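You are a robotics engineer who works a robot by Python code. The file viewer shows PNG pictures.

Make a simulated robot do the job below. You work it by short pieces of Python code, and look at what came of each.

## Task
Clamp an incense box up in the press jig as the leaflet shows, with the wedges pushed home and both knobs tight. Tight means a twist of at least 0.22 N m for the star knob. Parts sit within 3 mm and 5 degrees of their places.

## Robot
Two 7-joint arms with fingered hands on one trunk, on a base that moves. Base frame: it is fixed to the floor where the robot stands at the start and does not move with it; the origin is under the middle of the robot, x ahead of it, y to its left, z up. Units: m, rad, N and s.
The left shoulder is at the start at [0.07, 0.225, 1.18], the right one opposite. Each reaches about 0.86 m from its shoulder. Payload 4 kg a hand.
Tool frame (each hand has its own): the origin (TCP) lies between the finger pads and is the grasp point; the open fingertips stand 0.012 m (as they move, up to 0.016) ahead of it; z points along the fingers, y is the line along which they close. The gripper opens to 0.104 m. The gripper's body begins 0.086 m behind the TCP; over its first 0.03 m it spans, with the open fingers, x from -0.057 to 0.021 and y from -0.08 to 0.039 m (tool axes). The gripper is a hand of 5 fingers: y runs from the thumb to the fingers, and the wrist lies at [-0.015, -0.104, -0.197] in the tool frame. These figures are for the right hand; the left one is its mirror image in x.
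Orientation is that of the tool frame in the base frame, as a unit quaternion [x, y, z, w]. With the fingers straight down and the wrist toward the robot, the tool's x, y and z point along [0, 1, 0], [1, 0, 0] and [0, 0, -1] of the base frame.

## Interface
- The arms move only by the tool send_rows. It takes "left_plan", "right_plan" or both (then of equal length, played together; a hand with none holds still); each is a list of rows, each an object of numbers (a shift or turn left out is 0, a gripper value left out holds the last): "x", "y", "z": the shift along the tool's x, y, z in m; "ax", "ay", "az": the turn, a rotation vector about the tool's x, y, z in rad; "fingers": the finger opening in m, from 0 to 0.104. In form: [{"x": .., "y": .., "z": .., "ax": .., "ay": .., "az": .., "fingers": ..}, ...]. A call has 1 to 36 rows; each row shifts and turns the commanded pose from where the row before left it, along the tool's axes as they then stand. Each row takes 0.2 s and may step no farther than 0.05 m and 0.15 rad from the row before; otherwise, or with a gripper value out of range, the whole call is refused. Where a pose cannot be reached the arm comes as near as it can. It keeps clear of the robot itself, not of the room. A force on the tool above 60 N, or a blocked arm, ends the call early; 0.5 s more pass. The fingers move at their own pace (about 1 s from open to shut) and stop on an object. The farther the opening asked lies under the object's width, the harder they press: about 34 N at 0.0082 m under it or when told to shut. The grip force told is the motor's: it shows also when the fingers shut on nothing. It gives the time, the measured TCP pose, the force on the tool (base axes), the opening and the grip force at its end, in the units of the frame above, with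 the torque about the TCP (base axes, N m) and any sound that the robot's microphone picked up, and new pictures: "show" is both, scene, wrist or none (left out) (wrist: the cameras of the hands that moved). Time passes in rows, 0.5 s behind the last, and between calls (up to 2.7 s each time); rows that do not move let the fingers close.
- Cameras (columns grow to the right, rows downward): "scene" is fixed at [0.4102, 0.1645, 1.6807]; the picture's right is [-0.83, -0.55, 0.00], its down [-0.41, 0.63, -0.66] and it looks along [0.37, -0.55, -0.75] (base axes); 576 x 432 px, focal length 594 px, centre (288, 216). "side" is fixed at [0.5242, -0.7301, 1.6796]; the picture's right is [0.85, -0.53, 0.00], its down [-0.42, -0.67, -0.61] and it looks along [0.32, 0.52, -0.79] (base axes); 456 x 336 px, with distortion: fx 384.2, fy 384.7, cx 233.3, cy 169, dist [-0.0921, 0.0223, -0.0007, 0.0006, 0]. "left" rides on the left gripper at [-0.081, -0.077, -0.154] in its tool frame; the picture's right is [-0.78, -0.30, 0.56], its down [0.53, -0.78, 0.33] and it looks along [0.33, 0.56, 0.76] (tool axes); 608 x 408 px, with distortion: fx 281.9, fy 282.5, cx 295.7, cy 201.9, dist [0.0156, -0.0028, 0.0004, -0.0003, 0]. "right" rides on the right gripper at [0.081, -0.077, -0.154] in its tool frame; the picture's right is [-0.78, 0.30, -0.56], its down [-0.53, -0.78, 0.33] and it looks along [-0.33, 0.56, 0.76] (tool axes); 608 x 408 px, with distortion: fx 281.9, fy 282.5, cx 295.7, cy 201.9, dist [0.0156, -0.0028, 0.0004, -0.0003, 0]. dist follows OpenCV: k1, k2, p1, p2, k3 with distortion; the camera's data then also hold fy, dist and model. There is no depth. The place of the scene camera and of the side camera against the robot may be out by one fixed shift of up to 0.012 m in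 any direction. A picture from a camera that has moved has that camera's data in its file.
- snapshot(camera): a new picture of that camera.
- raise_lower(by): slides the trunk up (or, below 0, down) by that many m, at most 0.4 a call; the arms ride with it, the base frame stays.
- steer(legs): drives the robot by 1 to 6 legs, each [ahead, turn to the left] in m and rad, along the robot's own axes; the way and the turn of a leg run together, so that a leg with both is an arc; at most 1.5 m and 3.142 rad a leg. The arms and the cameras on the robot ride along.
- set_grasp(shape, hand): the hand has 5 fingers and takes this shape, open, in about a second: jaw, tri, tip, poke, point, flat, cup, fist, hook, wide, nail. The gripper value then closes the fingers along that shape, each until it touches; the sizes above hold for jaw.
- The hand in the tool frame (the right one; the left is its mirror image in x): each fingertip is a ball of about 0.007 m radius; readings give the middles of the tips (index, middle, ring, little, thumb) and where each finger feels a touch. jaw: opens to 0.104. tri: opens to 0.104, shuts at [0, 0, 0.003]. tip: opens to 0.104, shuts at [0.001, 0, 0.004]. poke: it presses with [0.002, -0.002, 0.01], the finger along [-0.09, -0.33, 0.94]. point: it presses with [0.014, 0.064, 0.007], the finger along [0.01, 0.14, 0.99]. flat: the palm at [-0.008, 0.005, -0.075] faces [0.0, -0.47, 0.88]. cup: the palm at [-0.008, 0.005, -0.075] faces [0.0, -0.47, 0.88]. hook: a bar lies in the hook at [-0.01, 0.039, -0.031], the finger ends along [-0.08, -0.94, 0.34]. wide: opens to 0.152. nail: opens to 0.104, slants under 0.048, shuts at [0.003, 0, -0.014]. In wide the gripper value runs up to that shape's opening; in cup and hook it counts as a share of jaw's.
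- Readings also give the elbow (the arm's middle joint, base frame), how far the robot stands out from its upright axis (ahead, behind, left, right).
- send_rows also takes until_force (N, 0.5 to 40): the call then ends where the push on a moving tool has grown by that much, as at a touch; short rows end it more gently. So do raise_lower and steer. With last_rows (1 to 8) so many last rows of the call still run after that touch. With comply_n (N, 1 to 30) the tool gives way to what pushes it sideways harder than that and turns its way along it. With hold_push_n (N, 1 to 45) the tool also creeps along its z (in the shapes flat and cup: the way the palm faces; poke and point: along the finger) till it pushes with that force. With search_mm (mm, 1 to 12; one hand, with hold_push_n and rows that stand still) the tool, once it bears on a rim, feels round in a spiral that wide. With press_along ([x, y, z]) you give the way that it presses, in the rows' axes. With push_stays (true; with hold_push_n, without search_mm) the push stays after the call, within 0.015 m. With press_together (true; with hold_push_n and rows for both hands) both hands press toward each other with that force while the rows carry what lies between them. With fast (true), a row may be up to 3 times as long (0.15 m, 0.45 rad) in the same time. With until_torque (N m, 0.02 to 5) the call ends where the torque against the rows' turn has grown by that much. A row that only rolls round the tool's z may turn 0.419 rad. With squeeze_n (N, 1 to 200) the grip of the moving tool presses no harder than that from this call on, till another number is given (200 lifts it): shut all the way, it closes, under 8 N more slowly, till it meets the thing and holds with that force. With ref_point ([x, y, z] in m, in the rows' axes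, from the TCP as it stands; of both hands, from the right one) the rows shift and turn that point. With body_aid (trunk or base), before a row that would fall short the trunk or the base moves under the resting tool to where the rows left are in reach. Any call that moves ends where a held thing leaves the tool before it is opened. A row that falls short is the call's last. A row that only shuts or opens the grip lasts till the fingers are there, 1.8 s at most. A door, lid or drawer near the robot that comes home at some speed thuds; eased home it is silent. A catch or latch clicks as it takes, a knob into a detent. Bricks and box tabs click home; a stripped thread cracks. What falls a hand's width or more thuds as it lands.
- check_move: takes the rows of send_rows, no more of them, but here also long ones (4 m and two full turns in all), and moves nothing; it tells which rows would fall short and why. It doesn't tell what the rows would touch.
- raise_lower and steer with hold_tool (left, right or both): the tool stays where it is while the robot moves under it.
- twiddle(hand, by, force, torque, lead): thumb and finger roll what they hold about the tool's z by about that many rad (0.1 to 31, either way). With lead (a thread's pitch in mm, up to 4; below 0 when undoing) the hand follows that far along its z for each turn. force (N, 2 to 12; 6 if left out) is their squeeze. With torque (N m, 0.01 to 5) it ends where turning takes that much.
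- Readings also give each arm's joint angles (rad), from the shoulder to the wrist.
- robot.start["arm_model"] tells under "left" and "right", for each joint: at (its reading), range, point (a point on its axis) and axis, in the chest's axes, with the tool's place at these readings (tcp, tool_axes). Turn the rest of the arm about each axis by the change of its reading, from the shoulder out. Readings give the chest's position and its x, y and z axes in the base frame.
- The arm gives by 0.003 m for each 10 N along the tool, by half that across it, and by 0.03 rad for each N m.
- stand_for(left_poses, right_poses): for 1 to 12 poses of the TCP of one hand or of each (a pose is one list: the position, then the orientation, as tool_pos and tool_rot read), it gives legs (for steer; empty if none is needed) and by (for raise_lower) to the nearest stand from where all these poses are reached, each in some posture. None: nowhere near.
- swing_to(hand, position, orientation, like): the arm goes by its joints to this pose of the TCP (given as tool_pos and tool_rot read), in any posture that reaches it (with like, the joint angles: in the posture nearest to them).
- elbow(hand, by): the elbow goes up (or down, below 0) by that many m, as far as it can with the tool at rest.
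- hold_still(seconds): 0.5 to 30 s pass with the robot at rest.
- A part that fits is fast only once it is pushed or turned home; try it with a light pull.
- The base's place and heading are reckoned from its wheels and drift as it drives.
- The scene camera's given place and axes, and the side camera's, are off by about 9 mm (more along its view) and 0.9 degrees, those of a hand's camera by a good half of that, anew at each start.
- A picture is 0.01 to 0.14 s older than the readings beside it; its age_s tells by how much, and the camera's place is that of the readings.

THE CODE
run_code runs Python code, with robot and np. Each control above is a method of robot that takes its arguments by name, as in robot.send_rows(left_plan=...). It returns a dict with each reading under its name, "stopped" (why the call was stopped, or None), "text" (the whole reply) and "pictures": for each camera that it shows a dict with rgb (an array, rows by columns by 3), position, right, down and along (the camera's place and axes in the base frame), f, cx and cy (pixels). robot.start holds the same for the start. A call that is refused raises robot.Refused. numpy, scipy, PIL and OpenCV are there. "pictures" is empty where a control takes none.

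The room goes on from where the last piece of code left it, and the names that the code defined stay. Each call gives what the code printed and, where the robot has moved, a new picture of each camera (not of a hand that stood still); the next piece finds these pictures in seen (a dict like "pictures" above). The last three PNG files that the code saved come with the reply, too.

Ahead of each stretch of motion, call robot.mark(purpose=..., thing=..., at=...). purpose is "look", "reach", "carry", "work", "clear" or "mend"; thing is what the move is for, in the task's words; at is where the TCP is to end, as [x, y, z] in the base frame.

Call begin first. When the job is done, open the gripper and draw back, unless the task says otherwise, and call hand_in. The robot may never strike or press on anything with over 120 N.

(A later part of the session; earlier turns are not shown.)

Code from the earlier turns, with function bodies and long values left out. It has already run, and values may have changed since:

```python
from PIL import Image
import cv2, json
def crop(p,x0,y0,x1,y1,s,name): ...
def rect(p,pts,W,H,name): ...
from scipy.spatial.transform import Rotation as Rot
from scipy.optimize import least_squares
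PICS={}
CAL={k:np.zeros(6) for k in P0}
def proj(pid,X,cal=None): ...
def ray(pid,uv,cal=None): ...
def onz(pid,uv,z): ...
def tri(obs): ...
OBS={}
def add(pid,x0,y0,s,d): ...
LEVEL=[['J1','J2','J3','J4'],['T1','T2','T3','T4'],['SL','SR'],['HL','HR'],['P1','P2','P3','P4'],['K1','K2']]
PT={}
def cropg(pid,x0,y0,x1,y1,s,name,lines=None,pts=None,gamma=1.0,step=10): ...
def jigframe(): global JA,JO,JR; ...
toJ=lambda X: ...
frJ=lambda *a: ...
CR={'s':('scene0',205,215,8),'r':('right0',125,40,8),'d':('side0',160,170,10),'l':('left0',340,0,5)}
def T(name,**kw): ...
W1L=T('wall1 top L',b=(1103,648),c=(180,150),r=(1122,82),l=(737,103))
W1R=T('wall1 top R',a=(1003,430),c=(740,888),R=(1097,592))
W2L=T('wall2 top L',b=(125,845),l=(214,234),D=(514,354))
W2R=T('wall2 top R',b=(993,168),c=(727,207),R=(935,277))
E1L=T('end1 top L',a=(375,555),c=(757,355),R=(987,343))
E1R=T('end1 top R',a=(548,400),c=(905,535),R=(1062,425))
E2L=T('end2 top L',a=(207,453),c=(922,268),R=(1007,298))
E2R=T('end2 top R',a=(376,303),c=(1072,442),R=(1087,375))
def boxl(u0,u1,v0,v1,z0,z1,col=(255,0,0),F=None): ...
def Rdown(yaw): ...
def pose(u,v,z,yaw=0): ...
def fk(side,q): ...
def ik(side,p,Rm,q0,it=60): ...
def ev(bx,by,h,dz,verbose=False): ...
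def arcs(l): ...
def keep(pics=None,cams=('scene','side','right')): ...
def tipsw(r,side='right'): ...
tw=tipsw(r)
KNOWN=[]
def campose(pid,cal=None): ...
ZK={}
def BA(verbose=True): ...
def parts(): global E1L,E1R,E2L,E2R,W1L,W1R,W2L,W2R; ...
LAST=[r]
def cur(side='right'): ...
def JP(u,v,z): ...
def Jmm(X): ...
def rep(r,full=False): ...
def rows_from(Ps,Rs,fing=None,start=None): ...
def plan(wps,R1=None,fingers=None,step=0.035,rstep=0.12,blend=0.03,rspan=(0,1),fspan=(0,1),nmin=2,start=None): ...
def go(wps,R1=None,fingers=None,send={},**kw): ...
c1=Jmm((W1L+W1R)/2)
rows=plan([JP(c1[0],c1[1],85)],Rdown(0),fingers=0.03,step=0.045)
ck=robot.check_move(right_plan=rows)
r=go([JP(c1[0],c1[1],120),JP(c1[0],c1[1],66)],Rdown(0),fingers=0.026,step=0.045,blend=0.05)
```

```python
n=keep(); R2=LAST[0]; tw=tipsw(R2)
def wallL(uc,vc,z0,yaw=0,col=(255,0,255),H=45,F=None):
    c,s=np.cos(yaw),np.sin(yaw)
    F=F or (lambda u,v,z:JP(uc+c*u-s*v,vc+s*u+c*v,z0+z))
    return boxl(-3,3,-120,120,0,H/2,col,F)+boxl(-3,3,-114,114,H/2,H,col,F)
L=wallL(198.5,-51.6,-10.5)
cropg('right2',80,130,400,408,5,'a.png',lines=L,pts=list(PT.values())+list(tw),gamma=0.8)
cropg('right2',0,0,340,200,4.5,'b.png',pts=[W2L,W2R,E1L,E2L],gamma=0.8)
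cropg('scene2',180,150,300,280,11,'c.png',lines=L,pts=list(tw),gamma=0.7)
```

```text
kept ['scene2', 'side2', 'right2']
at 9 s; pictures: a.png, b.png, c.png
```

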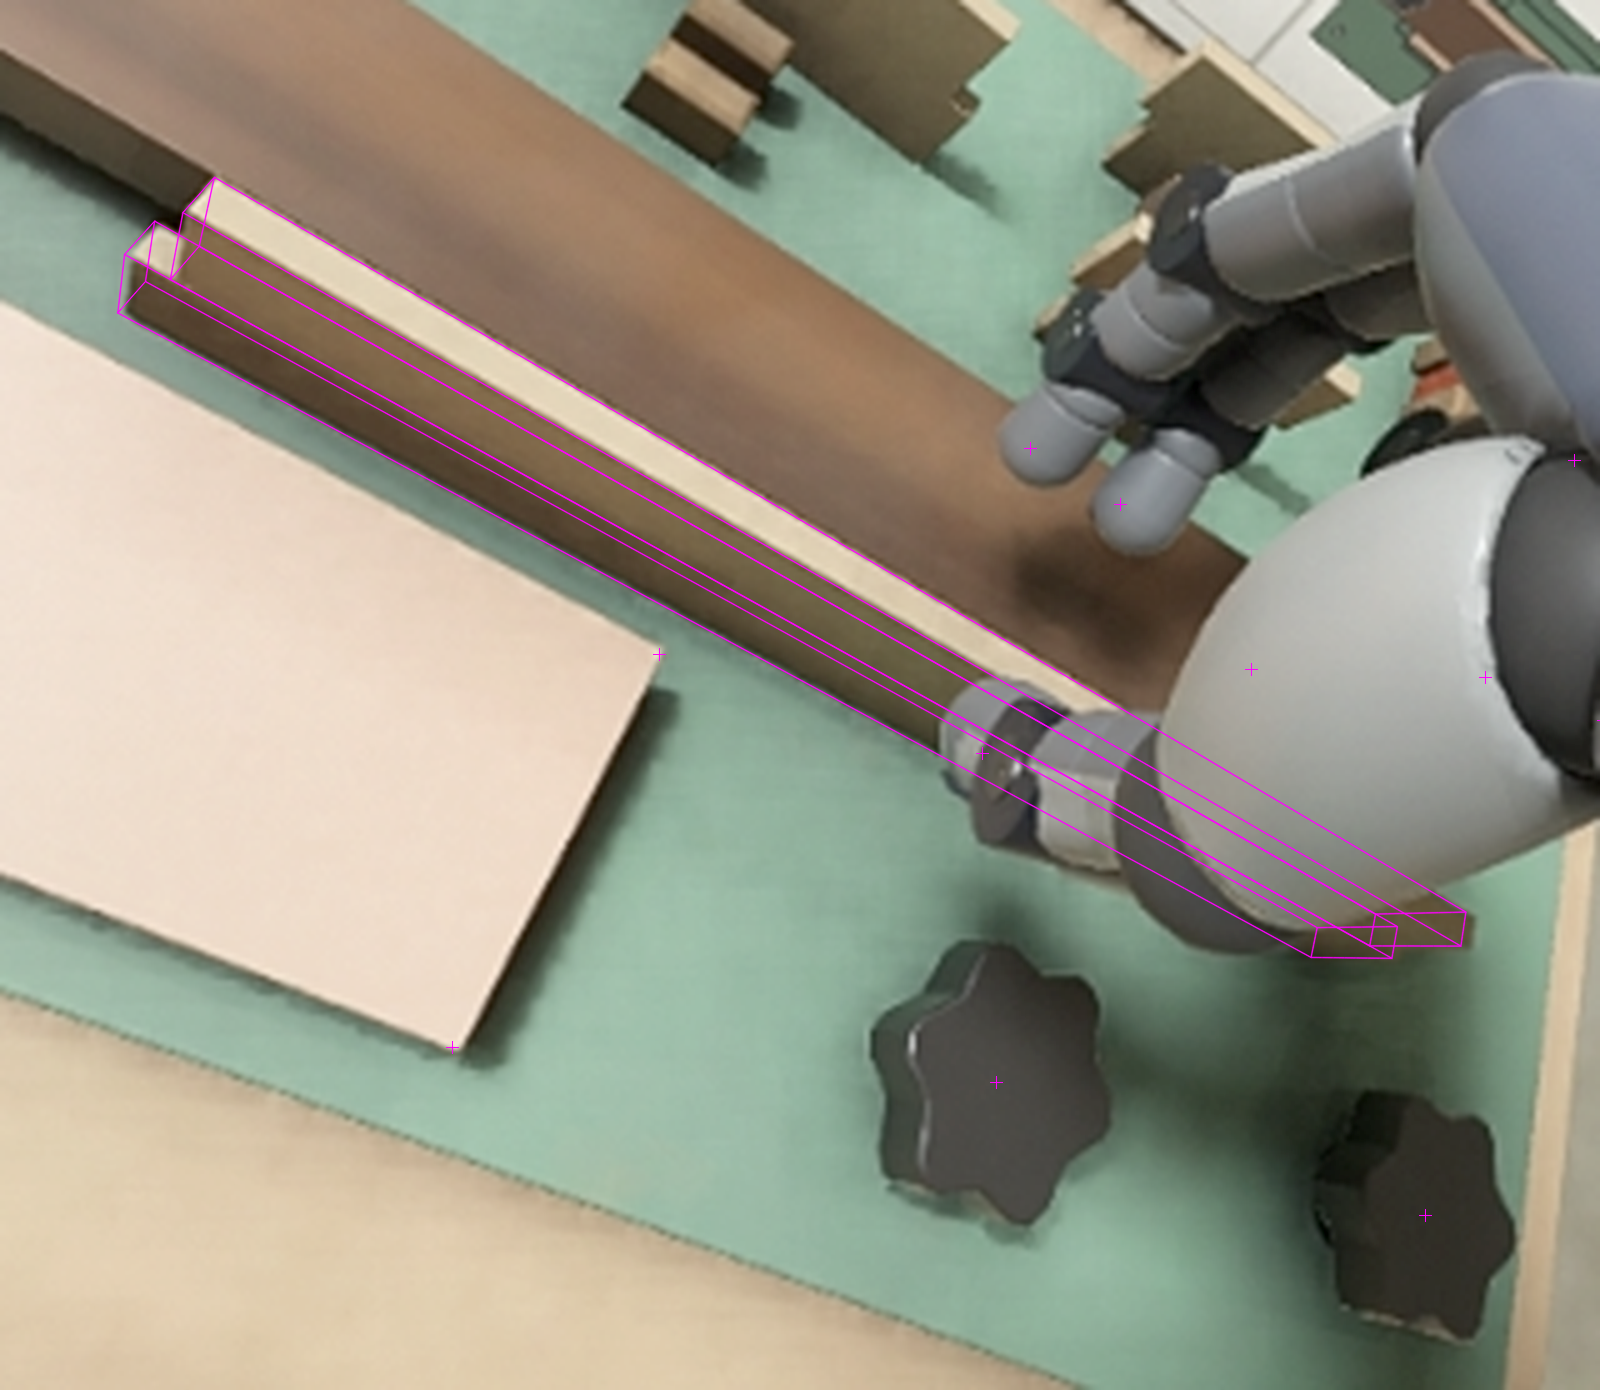

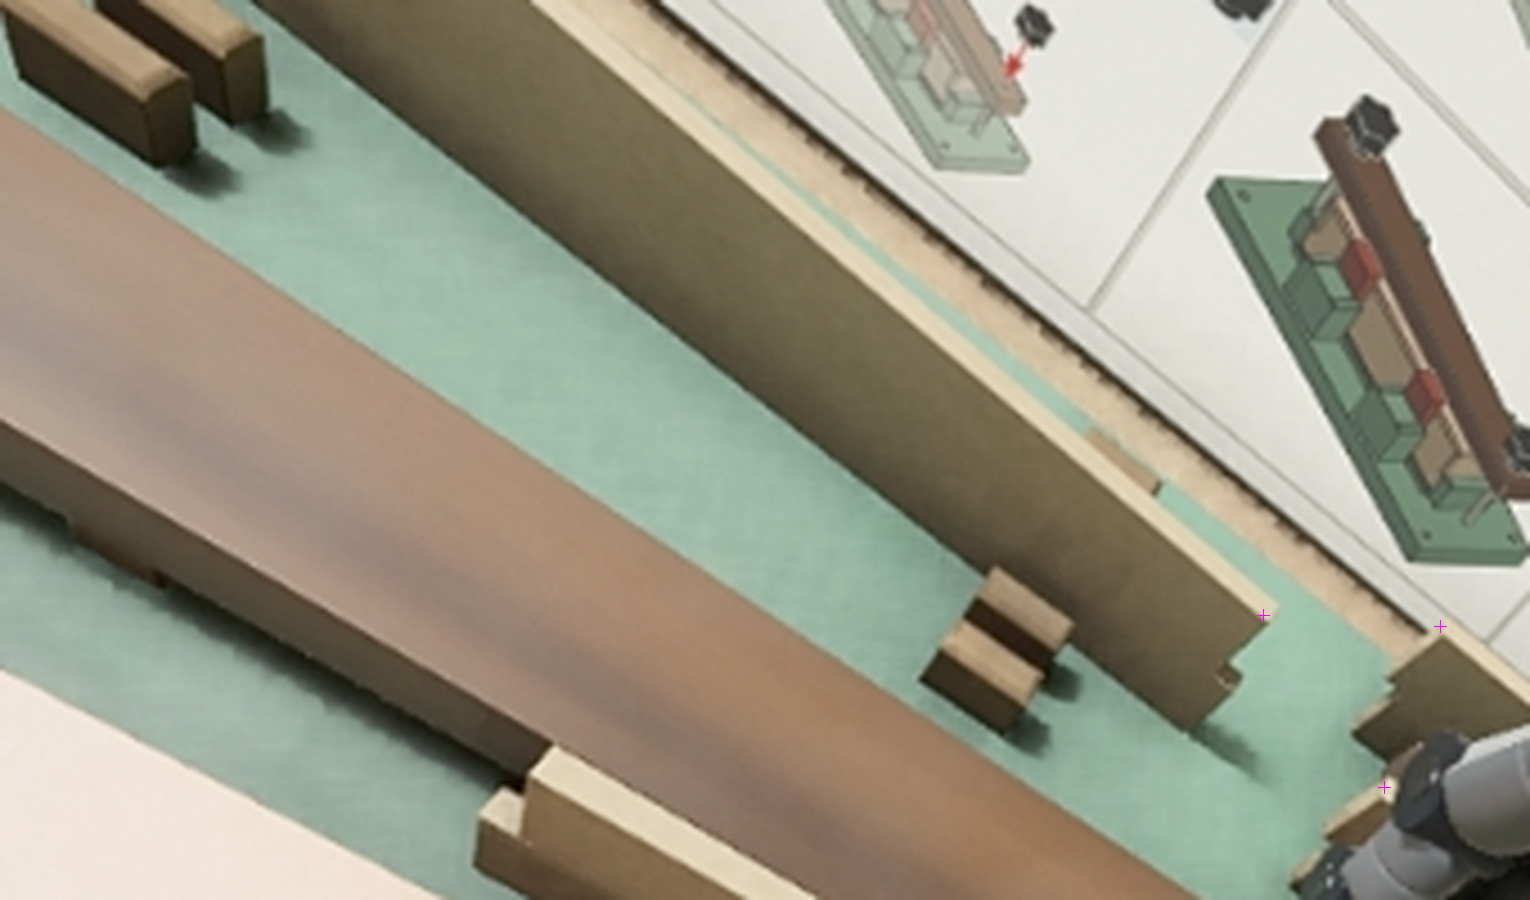

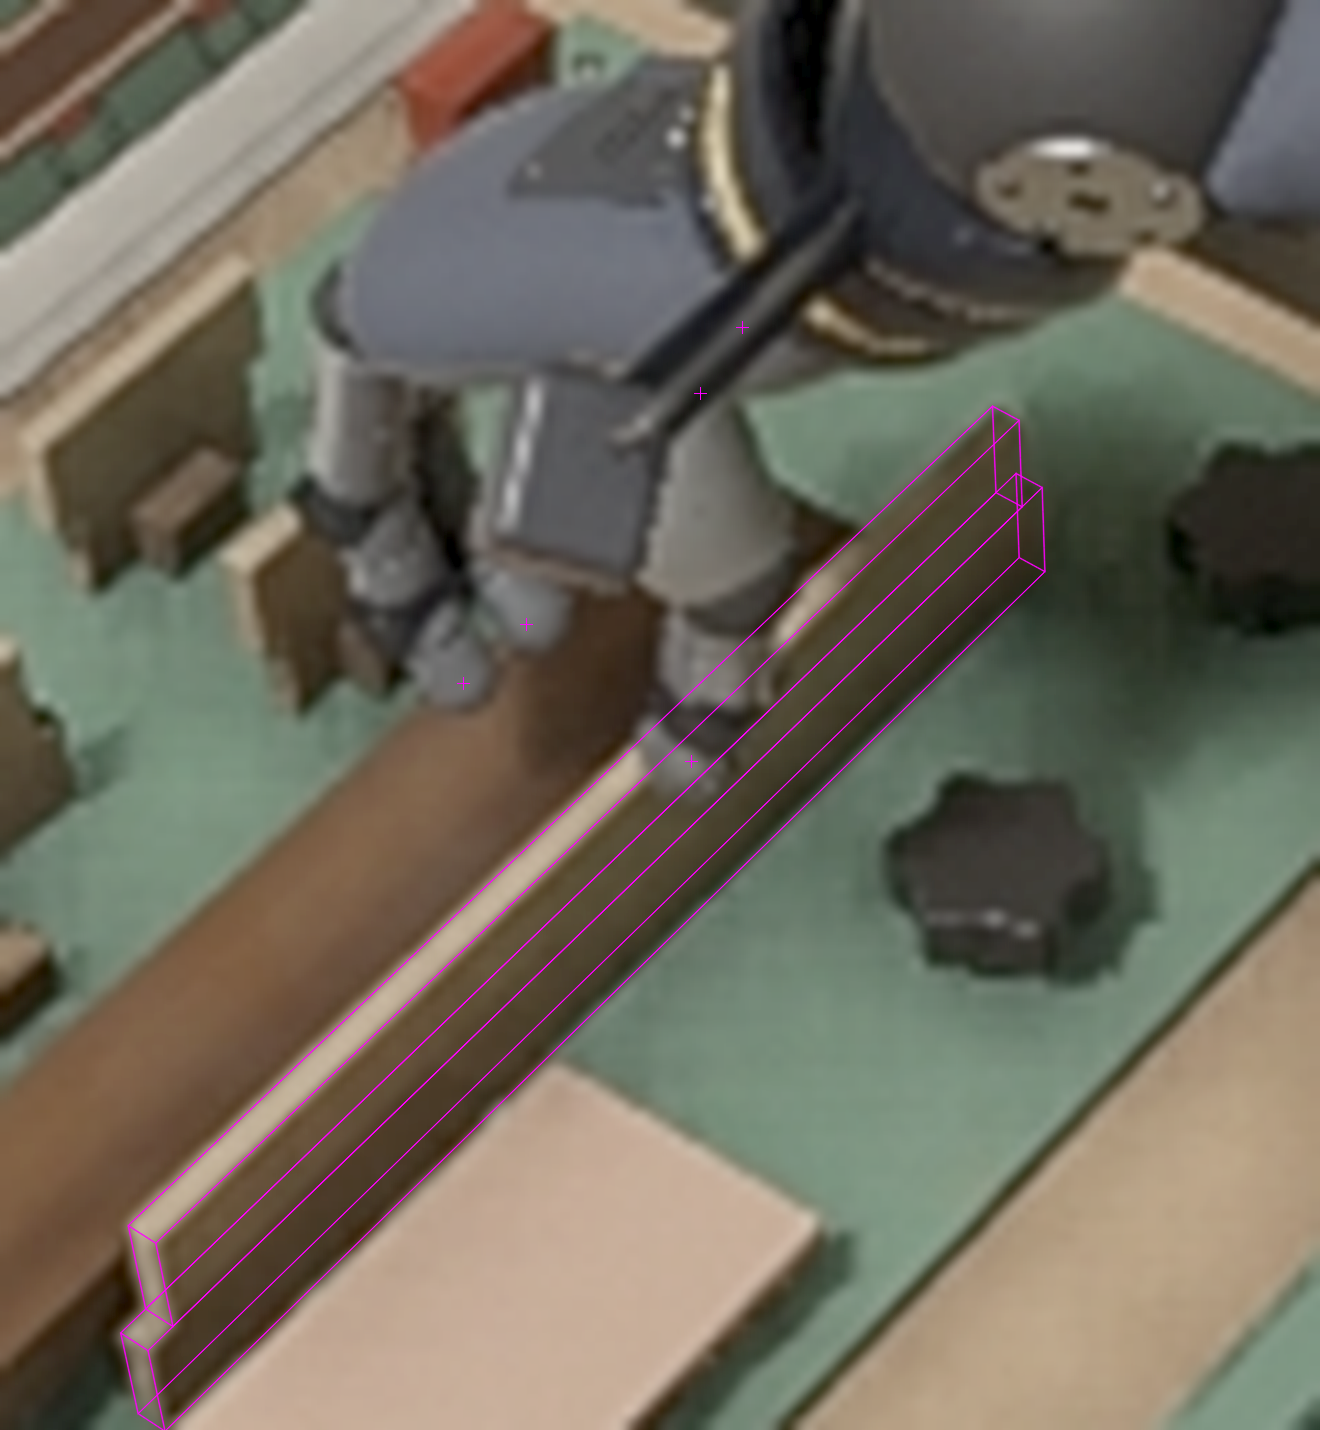

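```python
add('right2',80,130,5,dict(P3=(664,653),P4=(458,1052),K1=(1008,1083),K2=(1440,1216)))
KNOWN[:]=[(p,X,u,s*2) for p,X,u,s in KNOWN]
for i,(X,Y) in [(0,(1043,441)),(1,(1135,509)),(4,(1000,745))]: KNOWN.append(('right2',tw[i],np.array([80+X/5,130+Y/5]),2.5))
for i,(X,Y) in [(0,(454,672)),(1,(524,610)),(4,(686,758))]: KNOWN.append(('scene2',tw[i],np.array([180+X/11,150+Y/11]),1.2))
BA()
CR.update({'w':('right2',80,130,5)})
W1L=T('wall1 top L',b=(1103,648),c=(180,150),r=(1122,82),l=(737,103),q=(822,688),w=(203,196))
W1R=T('wall1 top R',a=(1003,430),c=(740,888),R=(1097,592),w=(1472,931))
print(Jmm(cur()[0]))
```

```text
JO [ 0.718  -0.3235  0.8002] JA -1.9444889248812212 sd SL mm [1.4095 1.2709 2.2056] cost 32.704129231386425
scene [-0.0001 -0.0019  0.0175  0.002  -0.0167 -0.0086]
right [ 0.0008  0.002  -0.0026 -0.0117  0.0032 -0.    ]
left [-0.0009 -0.0022  0.0036 -0.004  -0.0075  0.0043]
side [ 0.0019  0.0038  0.0097 -0.0088 -0.0133 -0.0078]
drift [-0.0004  0.002   0.002   0.     -0.     -0.    ]
right0 [ 0.      0.     -0.0001 -0.0003  0.     -0.0003]
right1 [ 0.0003 -0.0001 -0.      0.0002  0.0003 -0.    ]
right2 [-0.0003  0.0001  0.0001 -0.0002 -0.0002  0.0003]
J1 [ 46.  164.1   0. ] {'scene0': 0.1, 'side0': 0.1, 'left0': 0.1, 'right1': 0.1}
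J2 [-55.7 164.   -0. ] {'scene0': 0.2, 'side0': 0.2, 'right0': 0.2, 'left0': 0.2}
J3 [  45.9 -162.9   -0. ] {'scene0': 0.2, 'side0': 0.1, 'right1': 0.2}
J4 [ -55.6 -163.7    0. ] {'scene0': 0.1, 'side0': 0.1, 'right0': 0.1}
T1 [351.3 226.5  -9.8] {'scene0': 0.1, 'side0': 0.3, 'left0': 0.3, 'right1': 0.5}
T2 [126.5 226.7  -9.9] {'scene0': 0.3, 'side0': 0.3, 'right0': 0.3, 'left0': 0.2, 'right1': 0.1}
T3 [ 349.7 -225.4   -9.8] {'scene0': 0.2, 'side0': 0.1, 'right0': 0.1}
T4 [ 125.9 -225.6   -9.9] {'scene0': 0.2, 'side0': 0.2}
SL [ -0.  147.1  74.1] {'scene0': 0.1, 'side0': 0.1, 'right0': 0.3, 'left0': 0.1, 'right1': 0.1}
SR [   0.  -147.1   74.2] {'scene0': 0.1, 'side0': 0.2}
HL [226.4 177.1  20.6] {'scene0': 0.1, 'side0': 0.3, 'right0': 0.3, 'left0': 0.1, 'right1': 0.3}
HR [ 226.1 -116.7   20.5] {'scene0': 0.2, 'side0': 0.1, 'right0': 0.2, 'right1': 0.2}
P1 [182.8 218.2   7. ] {'scene0': 0.2, 'side0': 0.4, 'right0': 0.5, 'left0': 0.4, 'right1': 0.4}
P2 [125.3 217.8   7. ] {'scene0': 0.6, 'side0': 0.5, 'right0': 0.1, 'left0': 0.3, 'right1': 0.3}
P4 [125.5 -19.7   7. ] {'scene0': 0.4, 'side0': 0.4, 'right0': 0.2, 'left0': 0.1, 'right1': 0.3, 'right2': 0.1}
P3 [181.9 -20.    7.2] {'scene0': 0.5, 'side0': 0.5, 'right0': 0.4, 'left0': 0.4, 'right1': 0.3, 'right2': 0.1}
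K1 [147.5 -96.3  11.3] {'scene0': 0.1, 'side0': 0.4, 'right0': 0.4, 'right1': 0.3, 'right2': 0.1}
K2 [ 156.9 -189.7   11.3] {'scene0': 0.3, 'side0': 0.3, 'right0': 0.6, 'right2': 0.1}
[array([ 1.8, -0.5]), array([ 0.8, -0.5]), array([2.3, 1.2]), array([ 2.7, -4.4]), array([-0.5,  0.7]), array([-0.8,  0.1]), array([0.3, 0.5]), array([-0.3, -1.8]), array([-0.3,  0.1]), array([0.8, 1.2]), array([0.2, 1.4]), array([0.4, 0.4])]
wall1 top L [197.3  61.5  35.3] [ 0.9173 -0.2687  0.8356] [0.6, 0.5, 0.2, 1.0, 0.4, 1.8]
wall1 top R [ 197.1 -163.9   35.1] [ 0.9094 -0.494   0.8353] [0.2, 0.3, 0.5, 0.9]
[198.5893 -52.2009  60.2581]
at 9 s; pictures: none, as the robot has not moved
```

```python
def line_rows(segs,R1=None,fingers=None):
    # segs: list of (target point, step)
    p,R0=cur(); Ps=[]; a=p
    for P,st in segs:
        n=max(1,int(np.ceil(np.linalg.norm(P-a)/st-1e-6))); Ps+=[a+(P-a)*(i+1)/n for i in range(n)]; a=P
    rv=(R0.inv()*R1).as_rotvec() if R1 is not None else np.zeros(3)
    k=max(1,min(len(Ps),3)); Rs=[R0*Rot.from_rotvec(rv*min(1,(i+1)/k)) for i in range(len(Ps))]
    return rows_from(Ps,Rs,[fingers]*len(Ps))
c1=Jmm((W1L+W1R)/2); print(c1)
rows=line_rows([(JP(197.3,-51.2,37),0.005),(JP(197.3,-51.2,26),0.001)],Rdown(0))
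r=rep(robot.send_rows(right_plan=rows,until_force=2.5))
```

```text
[197.2148 -51.1944  35.1958]
t 13.1 stopped: stopped in row 16 (right hand): the force on the tool changed by as much as was asked; the commanded pose now lies on the row's line, as far along as the tool got | TCP(J) [197.8 -51.3  30.2] rot(J)deg [-0.08  0.08 -0.  ] F(J) [-0.2 -0.9  2.6] T [ 0.022 -0.049 -0.02 ] open 0.0253 gripF 0.1
    right_fingertips: [[0.0084, 0.0198, 0.0033], [-0.0082, 0.02, 0.0042], [-0.0255, -0.0083, -0.0549], [-0.036, -0.0091, -0.0619], [-0.0004, -0.0222, 0.0029]]
    right_touch: [[0.0107, 0.0214, 0.0126], -, -, -, -]
    right_joint angles: [-0.009, 0.911, -0.206, 1.607, 0.559, -0.85, 0.571]
    right_elbow: [0.5193, -0.4942, 1.0884]
    right joints allow a turn about the tool's z of: [2.967, -2.269]
    trunk travel left (down, up): [-0.787, 0.153]
    stopped in row 16 (right hand): the force on the tool changed by as much as was asked; the commanded pose now lies on the row's line, as far along as the tool got
at 13 s; pictures: scene, right, side
```

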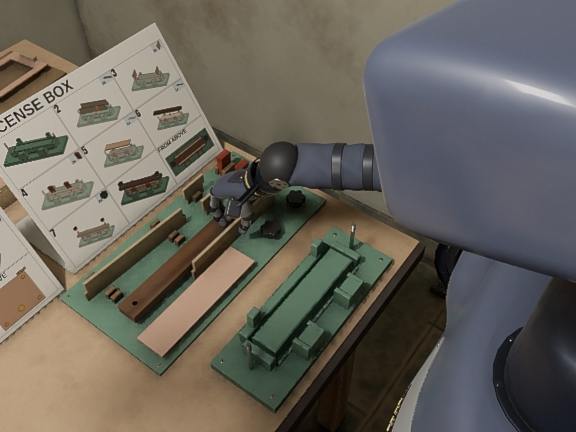

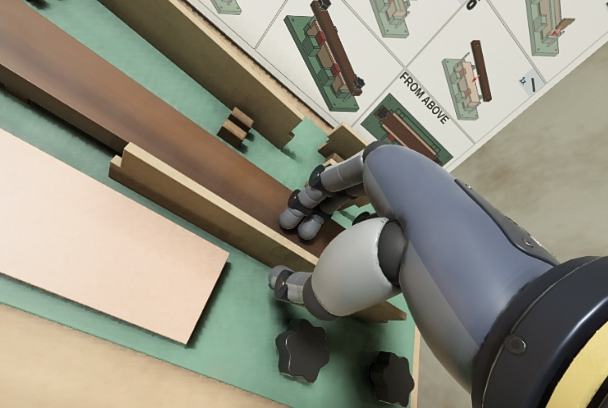

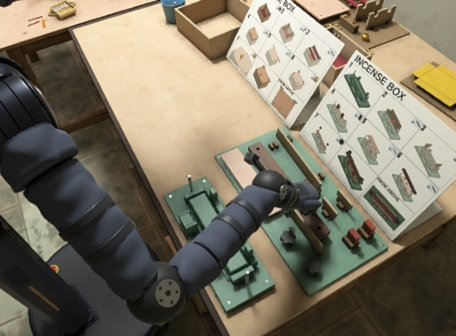

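```python
n=keep(); R3=LAST[0]; tw=tipsw(R3)
ZK['HR']=(0.8188,0.0008)
L=wallL(197.2,-51.2,-10)
cropg('right3',90,120,420,408,5,'a.png',lines=L,pts=list(PT.values())+list(tw),gamma=0.8)
cropg('scene3',195,170,275,250,16,'c.png',lines=L,pts=list(tw),gamma=0.7)
```

```text
kept ['scene3', 'side3', 'right3']
Traceback (most recent call last):
  File "code21", line 5, in <module>
    cropg('right3',90,120,420,408,5,'a.png',lines=L,pts=list(PT.values())+list(tw),gamma=0.8)
    ~~~~~^^^^^^^^^^^^^^^^^^^^^^^^^^^^^^^^^^^^^^^^^^^^^^^^^^^^^^^^^^^^^^^^^^^^^^^^^^^^^^^^^^^^
  File "code4", line 15, in cropg
    cv2.drawMarker(a,(int(round(q[0])),int(round(q[1]))),(255,0,255),cv2.MARKER_CROSS,12,1)
    ~~~~~~~~~~~~~~^^^^^^^^^^^^^^^^^^^^^^^^^^^^^^^^^^^^^^^^^^^^^^^^^^^^^^^^^^^^^^^^^^^^^^^^^
cv2.error: OpenCV(4.12.0) :-1: error: (-5:Bad argument) in function 'drawMarker'
> Overload resolution failed:
>  - Can't parse 'position'. Sequence item with index 0 has a wrong type
>  - Can't parse 'position'. Sequence item with index 0 has a wrong type
at 13 s; pictures: none, as the robot has not moved
```

```python
def cropg(pid,x0,y0,x1,y1,s,name,lines=None,pts=None,gamma=1.0):
    rgb=PICS[pid][1]['rgb']
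    a=np.array(Image.fromarray(rgb).crop((x0,y0,x1,y1)).resize((int((x1-x0)*s),int((y1-y0)*s)),Image.LANCZOS))
    if gamma!=1: a=(255*(a/255.)**gamma).astype(np.uint8)
    a=np.ascontiguousarray(a); t,Rc=campose(pid)
    def ok(X):
        Y=(np.atleast_2d(X)-t)@Rc; return (Y[:,2]>0.02)&(np.hypot(Y[:,0],Y[:,1])<1.8*Y[:,2])
    for (A,B,col) in (lines or []):
        X=np.linspace(A,B,12); X=X[ok(X)]
        if len(X)>1: cv2.polylines(a,[np.int32(((proj(pid,X)-[x0,y0])*s-0.5)*16)],False,col,1,cv2.LINE_AA,4)
    for P in (pts if pts is not None else []):
        if ok(P)[0]:
            q=(proj(pid,P)[0]-[x0,y0])*s-0.5
            cv2.drawMarker(a,(int(round(q[0])),int(round(q[1]))),(255,0,255),cv2.MARKER_CROSS,12,1)
    if name: Image.fromarray(a).save(name)
    return None
cropg('right3',90,120,420,408,5,'a.png',lines=L,pts=list(PT.values())+list(tw),gamma=0.8)
cropg('scene3',195,170,275,250,16,'c.png',lines=L,pts=list(tw),gamma=0.7)
```

```text
at 13 s; pictures: a.png, c.png
```

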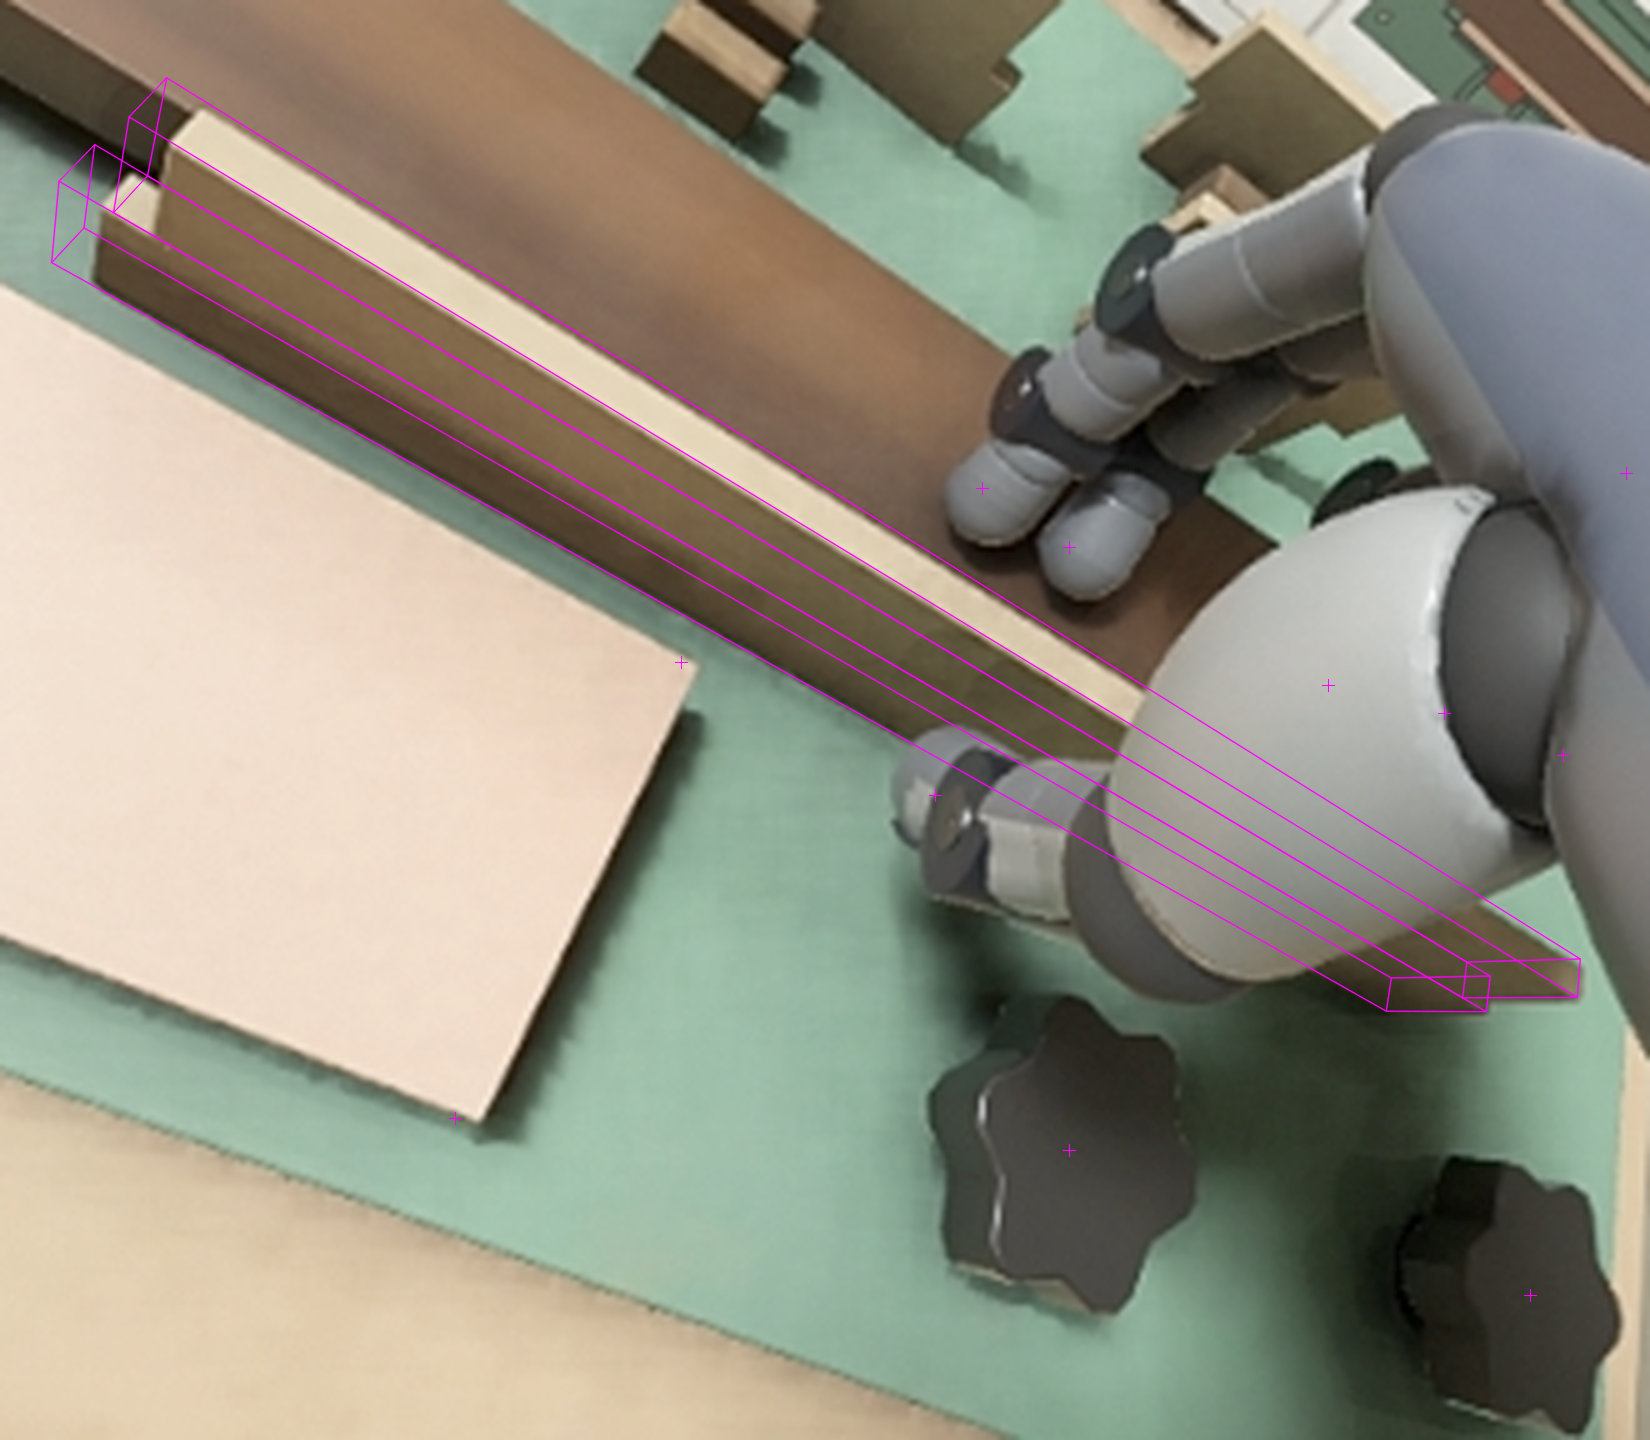

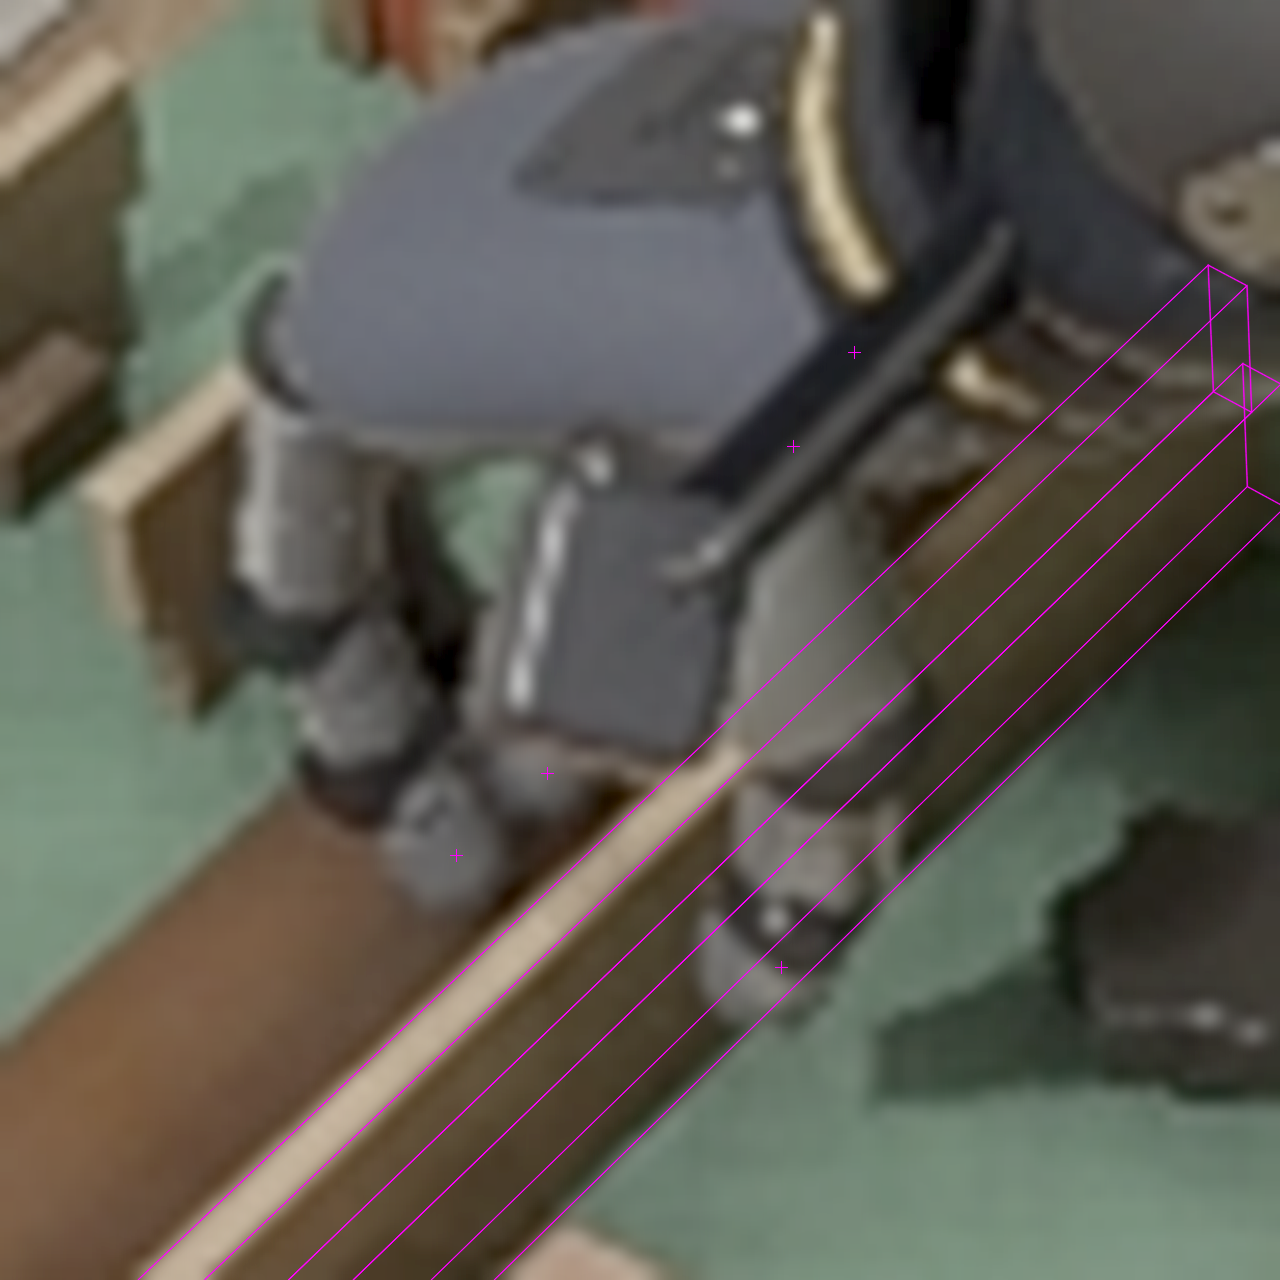

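```python
add('right3',90,120,5,dict(P3=(699,666),P4=(482,1122),K1=(1087,1158),K2=(1543,1298),WA=(202,108),WB=(167,150),WC=(93,282),WD=(1581,978)))
add('right2',80,130,5,dict(WA=(219,178),WB=(187,214),WC=(125,314),WD=(1473,930)))
for k,d in dict(WA=dict(b=(1093,643),q=(829,682),l=(731,99)),WB=dict(b=(1114,655),q=(814,695),l=(744,108)),WC=dict(q=(766,714)),WD=dict(a=(1003,430),c=(740,888),R=(1097,592))).items():
    for c,v in d.items(): add(CR[c][0],CR[c][1],CR[c][2],CR[c][3],{k:v})
BA()
```

```text
JO [ 0.7171 -0.3239  0.7985] JA -2.0007347120412957 sd SL mm [1.2096 1.1709 1.0967] cost 57.20637570803487
scene [-0.0008  0.0003  0.0135  0.0037 -0.0149 -0.0085]
right [ 0.0001  0.0009 -0.0039 -0.0146  0.0044  0.0007]
left [-0.0013 -0.0021  0.0053 -0.0035 -0.0076  0.0043]
side [ 0.0017  0.0023  0.0048 -0.0112 -0.0131 -0.0067]
drift [-0.0028  0.0017  0.0025  0.     -0.     -0.    ]
right0 [ 0.      0.     -0.0001 -0.0003  0.0001 -0.0004]
right1 [ 0.0005  0.0001  0.0001  0.0003  0.0005 -0.0008]
right2 [ 0.0003  0.0005  0.0005 -0.0003  0.0005  0.    ]
right3 [-0.0013 -0.0006 -0.0006  0.     -0.001   0.0013]
J1 [ 46.1 164.9   0. ] {'scene0': 0.1, 'side0': 0.0, 'left0': 0.1, 'right1': 0.0}
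J2 [-56.  164.8  -0. ] {'scene0': 0.1, 'side0': 0.2, 'right0': 0.1, 'left0': 0.1}
J3 [  46. -164.    0.] {'scene0': 0.2, 'side0': 0.1, 'right1': 0.2}
J4 [ -56.  -164.7    0. ] {'scene0': 0.1, 'side0': 0.1, 'right0': 0.1}
T1 [352.9 227.5 -10.2] {'scene0': 0.1, 'side0': 0.4, 'left0': 0.1, 'right1': 0.4}
T2 [127.  227.7 -10.3] {'scene0': 0.3, 'side0': 0.3, 'right0': 0.3, 'left0': 0.2, 'right1': 0.2}
T3 [ 351.8 -227.2  -10.2] {'scene0': 0.3, 'side0': 0.2, 'right0': 0.1}
T4 [ 126.7 -227.2  -10.2] {'scene0': 0.1, 'side0': 0.1}
SL [ -0.1 148.   74.4] {'scene0': 0.0, 'side0': 0.1, 'right0': 0.3, 'left0': 0.1, 'right1': 0.1}
SR [   0.1 -148.    74.5] {'scene0': 0.2, 'side0': 0.2}
HL [227.5 177.9  20.3] {'scene0': 0.1, 'side0': 0.3, 'right0': 0.2, 'left0': 0.2, 'right1': 0.3}
HR [ 227.4 -117.6   20.3] {'scene0': 0.1, 'side0': 0.1, 'right0': 0.1, 'right1': 0.2}
P1 [183.7 219.2   6.4] {'scene0': 0.2, 'side0': 0.4, 'right0': 0.5, 'left0': 0.5, 'right1': 0.4}
P2 [126.  218.8   6.4] {'scene0': 0.7, 'side0': 0.5, 'right0': 0.1, 'left0': 0.3, 'right1': 0.3}
P4 [126.4 -19.7   6.4] {'scene0': 0.3, 'side0': 0.4, 'right0': 0.3, 'left0': 0.4, 'right1': 0.5, 'right2': 0.3, 'right3': 0.2}
P3 [183.6 -20.    6.5] {'scene0': 0.9, 'side0': 0.7, 'right0': 0.3, 'left0': 0.1, 'right1': 0.4, 'right2': 0.2, 'right3': 0.7}
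K1 [148.1 -97.   11.9] {'scene0': 0.0, 'side0': 0.3, 'right0': 0.6, 'right1': 0.4, 'right2': 0.5, 'right3': 0.3}
K2 [ 157.6 -191.2   12. ] {'scene0': 0.3, 'side0': 0.3, 'right0': 0.9, 'right2': 0.2, 'right3': 0.1}
WA [200.7  62.3  36.1] {'right3': 0.2, 'right2': 0.2, 'scene0': 0.5, 'right1': 0.1, 'left0': 0.6}
WB [194.6  62.2  36.1] {'right3': 0.4, 'right2': 0.2, 'scene0': 0.6, 'right1': 0.3, 'left0': 0.5}
WC [194.4  67.3  -5.9] {'right3': 0.2, 'right2': 0.3, 'right1': 0.4}
WD [ 198.4 -165.2   35.2] {'right3': 0.2, 'right2': 0.2, 'scene0': 0.3, 'side0': 0.2, 'right0': 0.4}
[array([ 1.9, -0. ]), array([ 0.9, -0.1]), array([2.2, 1.5]), array([ 3.5, -4.8]), array([-0.4,  0.7]), array([-1.2, -0.1]), array([-0.1,  0.6]), array([-0.8, -1.8]), array([-0.6,  0. ]), array([0.4, 1. ]), array([-0.3,  1.2]), array([-0.1,  0.2])]
at 13 s; pictures: none, as the robot has not moved
```

```python
p,R=cur(); print(Jmm(p)); j=Jmm(p)
rows=line_rows([(JP(198.0,j[1],j[2]+1.3),0.01)],Rdown(0))+[dict(fingers=0.0)]
r=rep(robot.send_rows(right_plan=rows,squeeze_n=15))
```

```text
[198.7244 -50.7049  31.8808]
t 14.8 stopped: None | TCP(J) [197.1 -51.4  32.3] rot(J)deg [ 0.25 -0.24  0.06] F(J) [0.4 0.1 0.1] T [ 0.011 -0.04  -0.08 ] open 0.0 gripF 15.1
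    right_fingertips: [[0.0097, 0.0024, 0.0043], [-0.0088, 0.0064, 0.003], [-0.0243, -0.0071, -0.0585], [-0.0357, -0.0083, -0.0634], [0.0006, -0.0117, 0.0027]]
    right_touch: [[0.0091, -0.0006, 0.0032], [-0.0088, 0.0007, 0.0031], -, -, [0.0004, -0.0072, 0.003]]
    right_joint angles: [-0.023, 0.915, -0.197, 1.616, 0.56, -0.841, 0.576]
    right_elbow: [0.5195, -0.499, 1.0865]
    right joints allow a turn about the tool's z of: [3.142, -2.269]
    trunk travel left (down, up): [-0.787, 0.153]
at 15 s; pictures: scene, right, side
```

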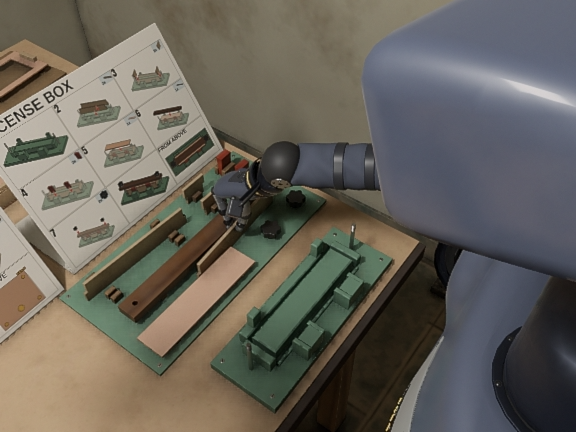

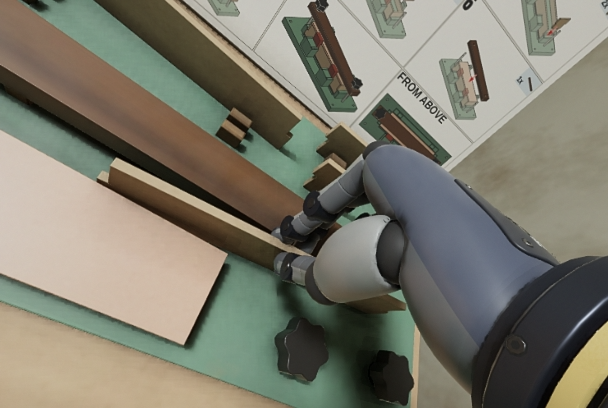

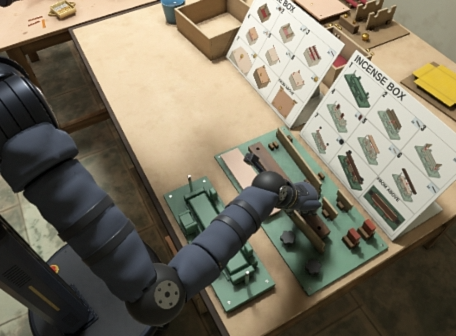

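```python
n=keep(); R4=LAST[0]
cropg('right4',0,60,420,408,4,'a.png',pts=list(PT.values()),gamma=0.8)
cropg('scene4',110,170,290,360,8,'b.png',pts=list(PT.values()),gamma=0.7)
cropg('side4',210,130,350,290,8,'c.png',pts=list(PT.values()),gamma=0.8)
```

```text
kept ['scene4', 'side4', 'right4']
at 15 s; pictures: a.png, b.png, c.png
```

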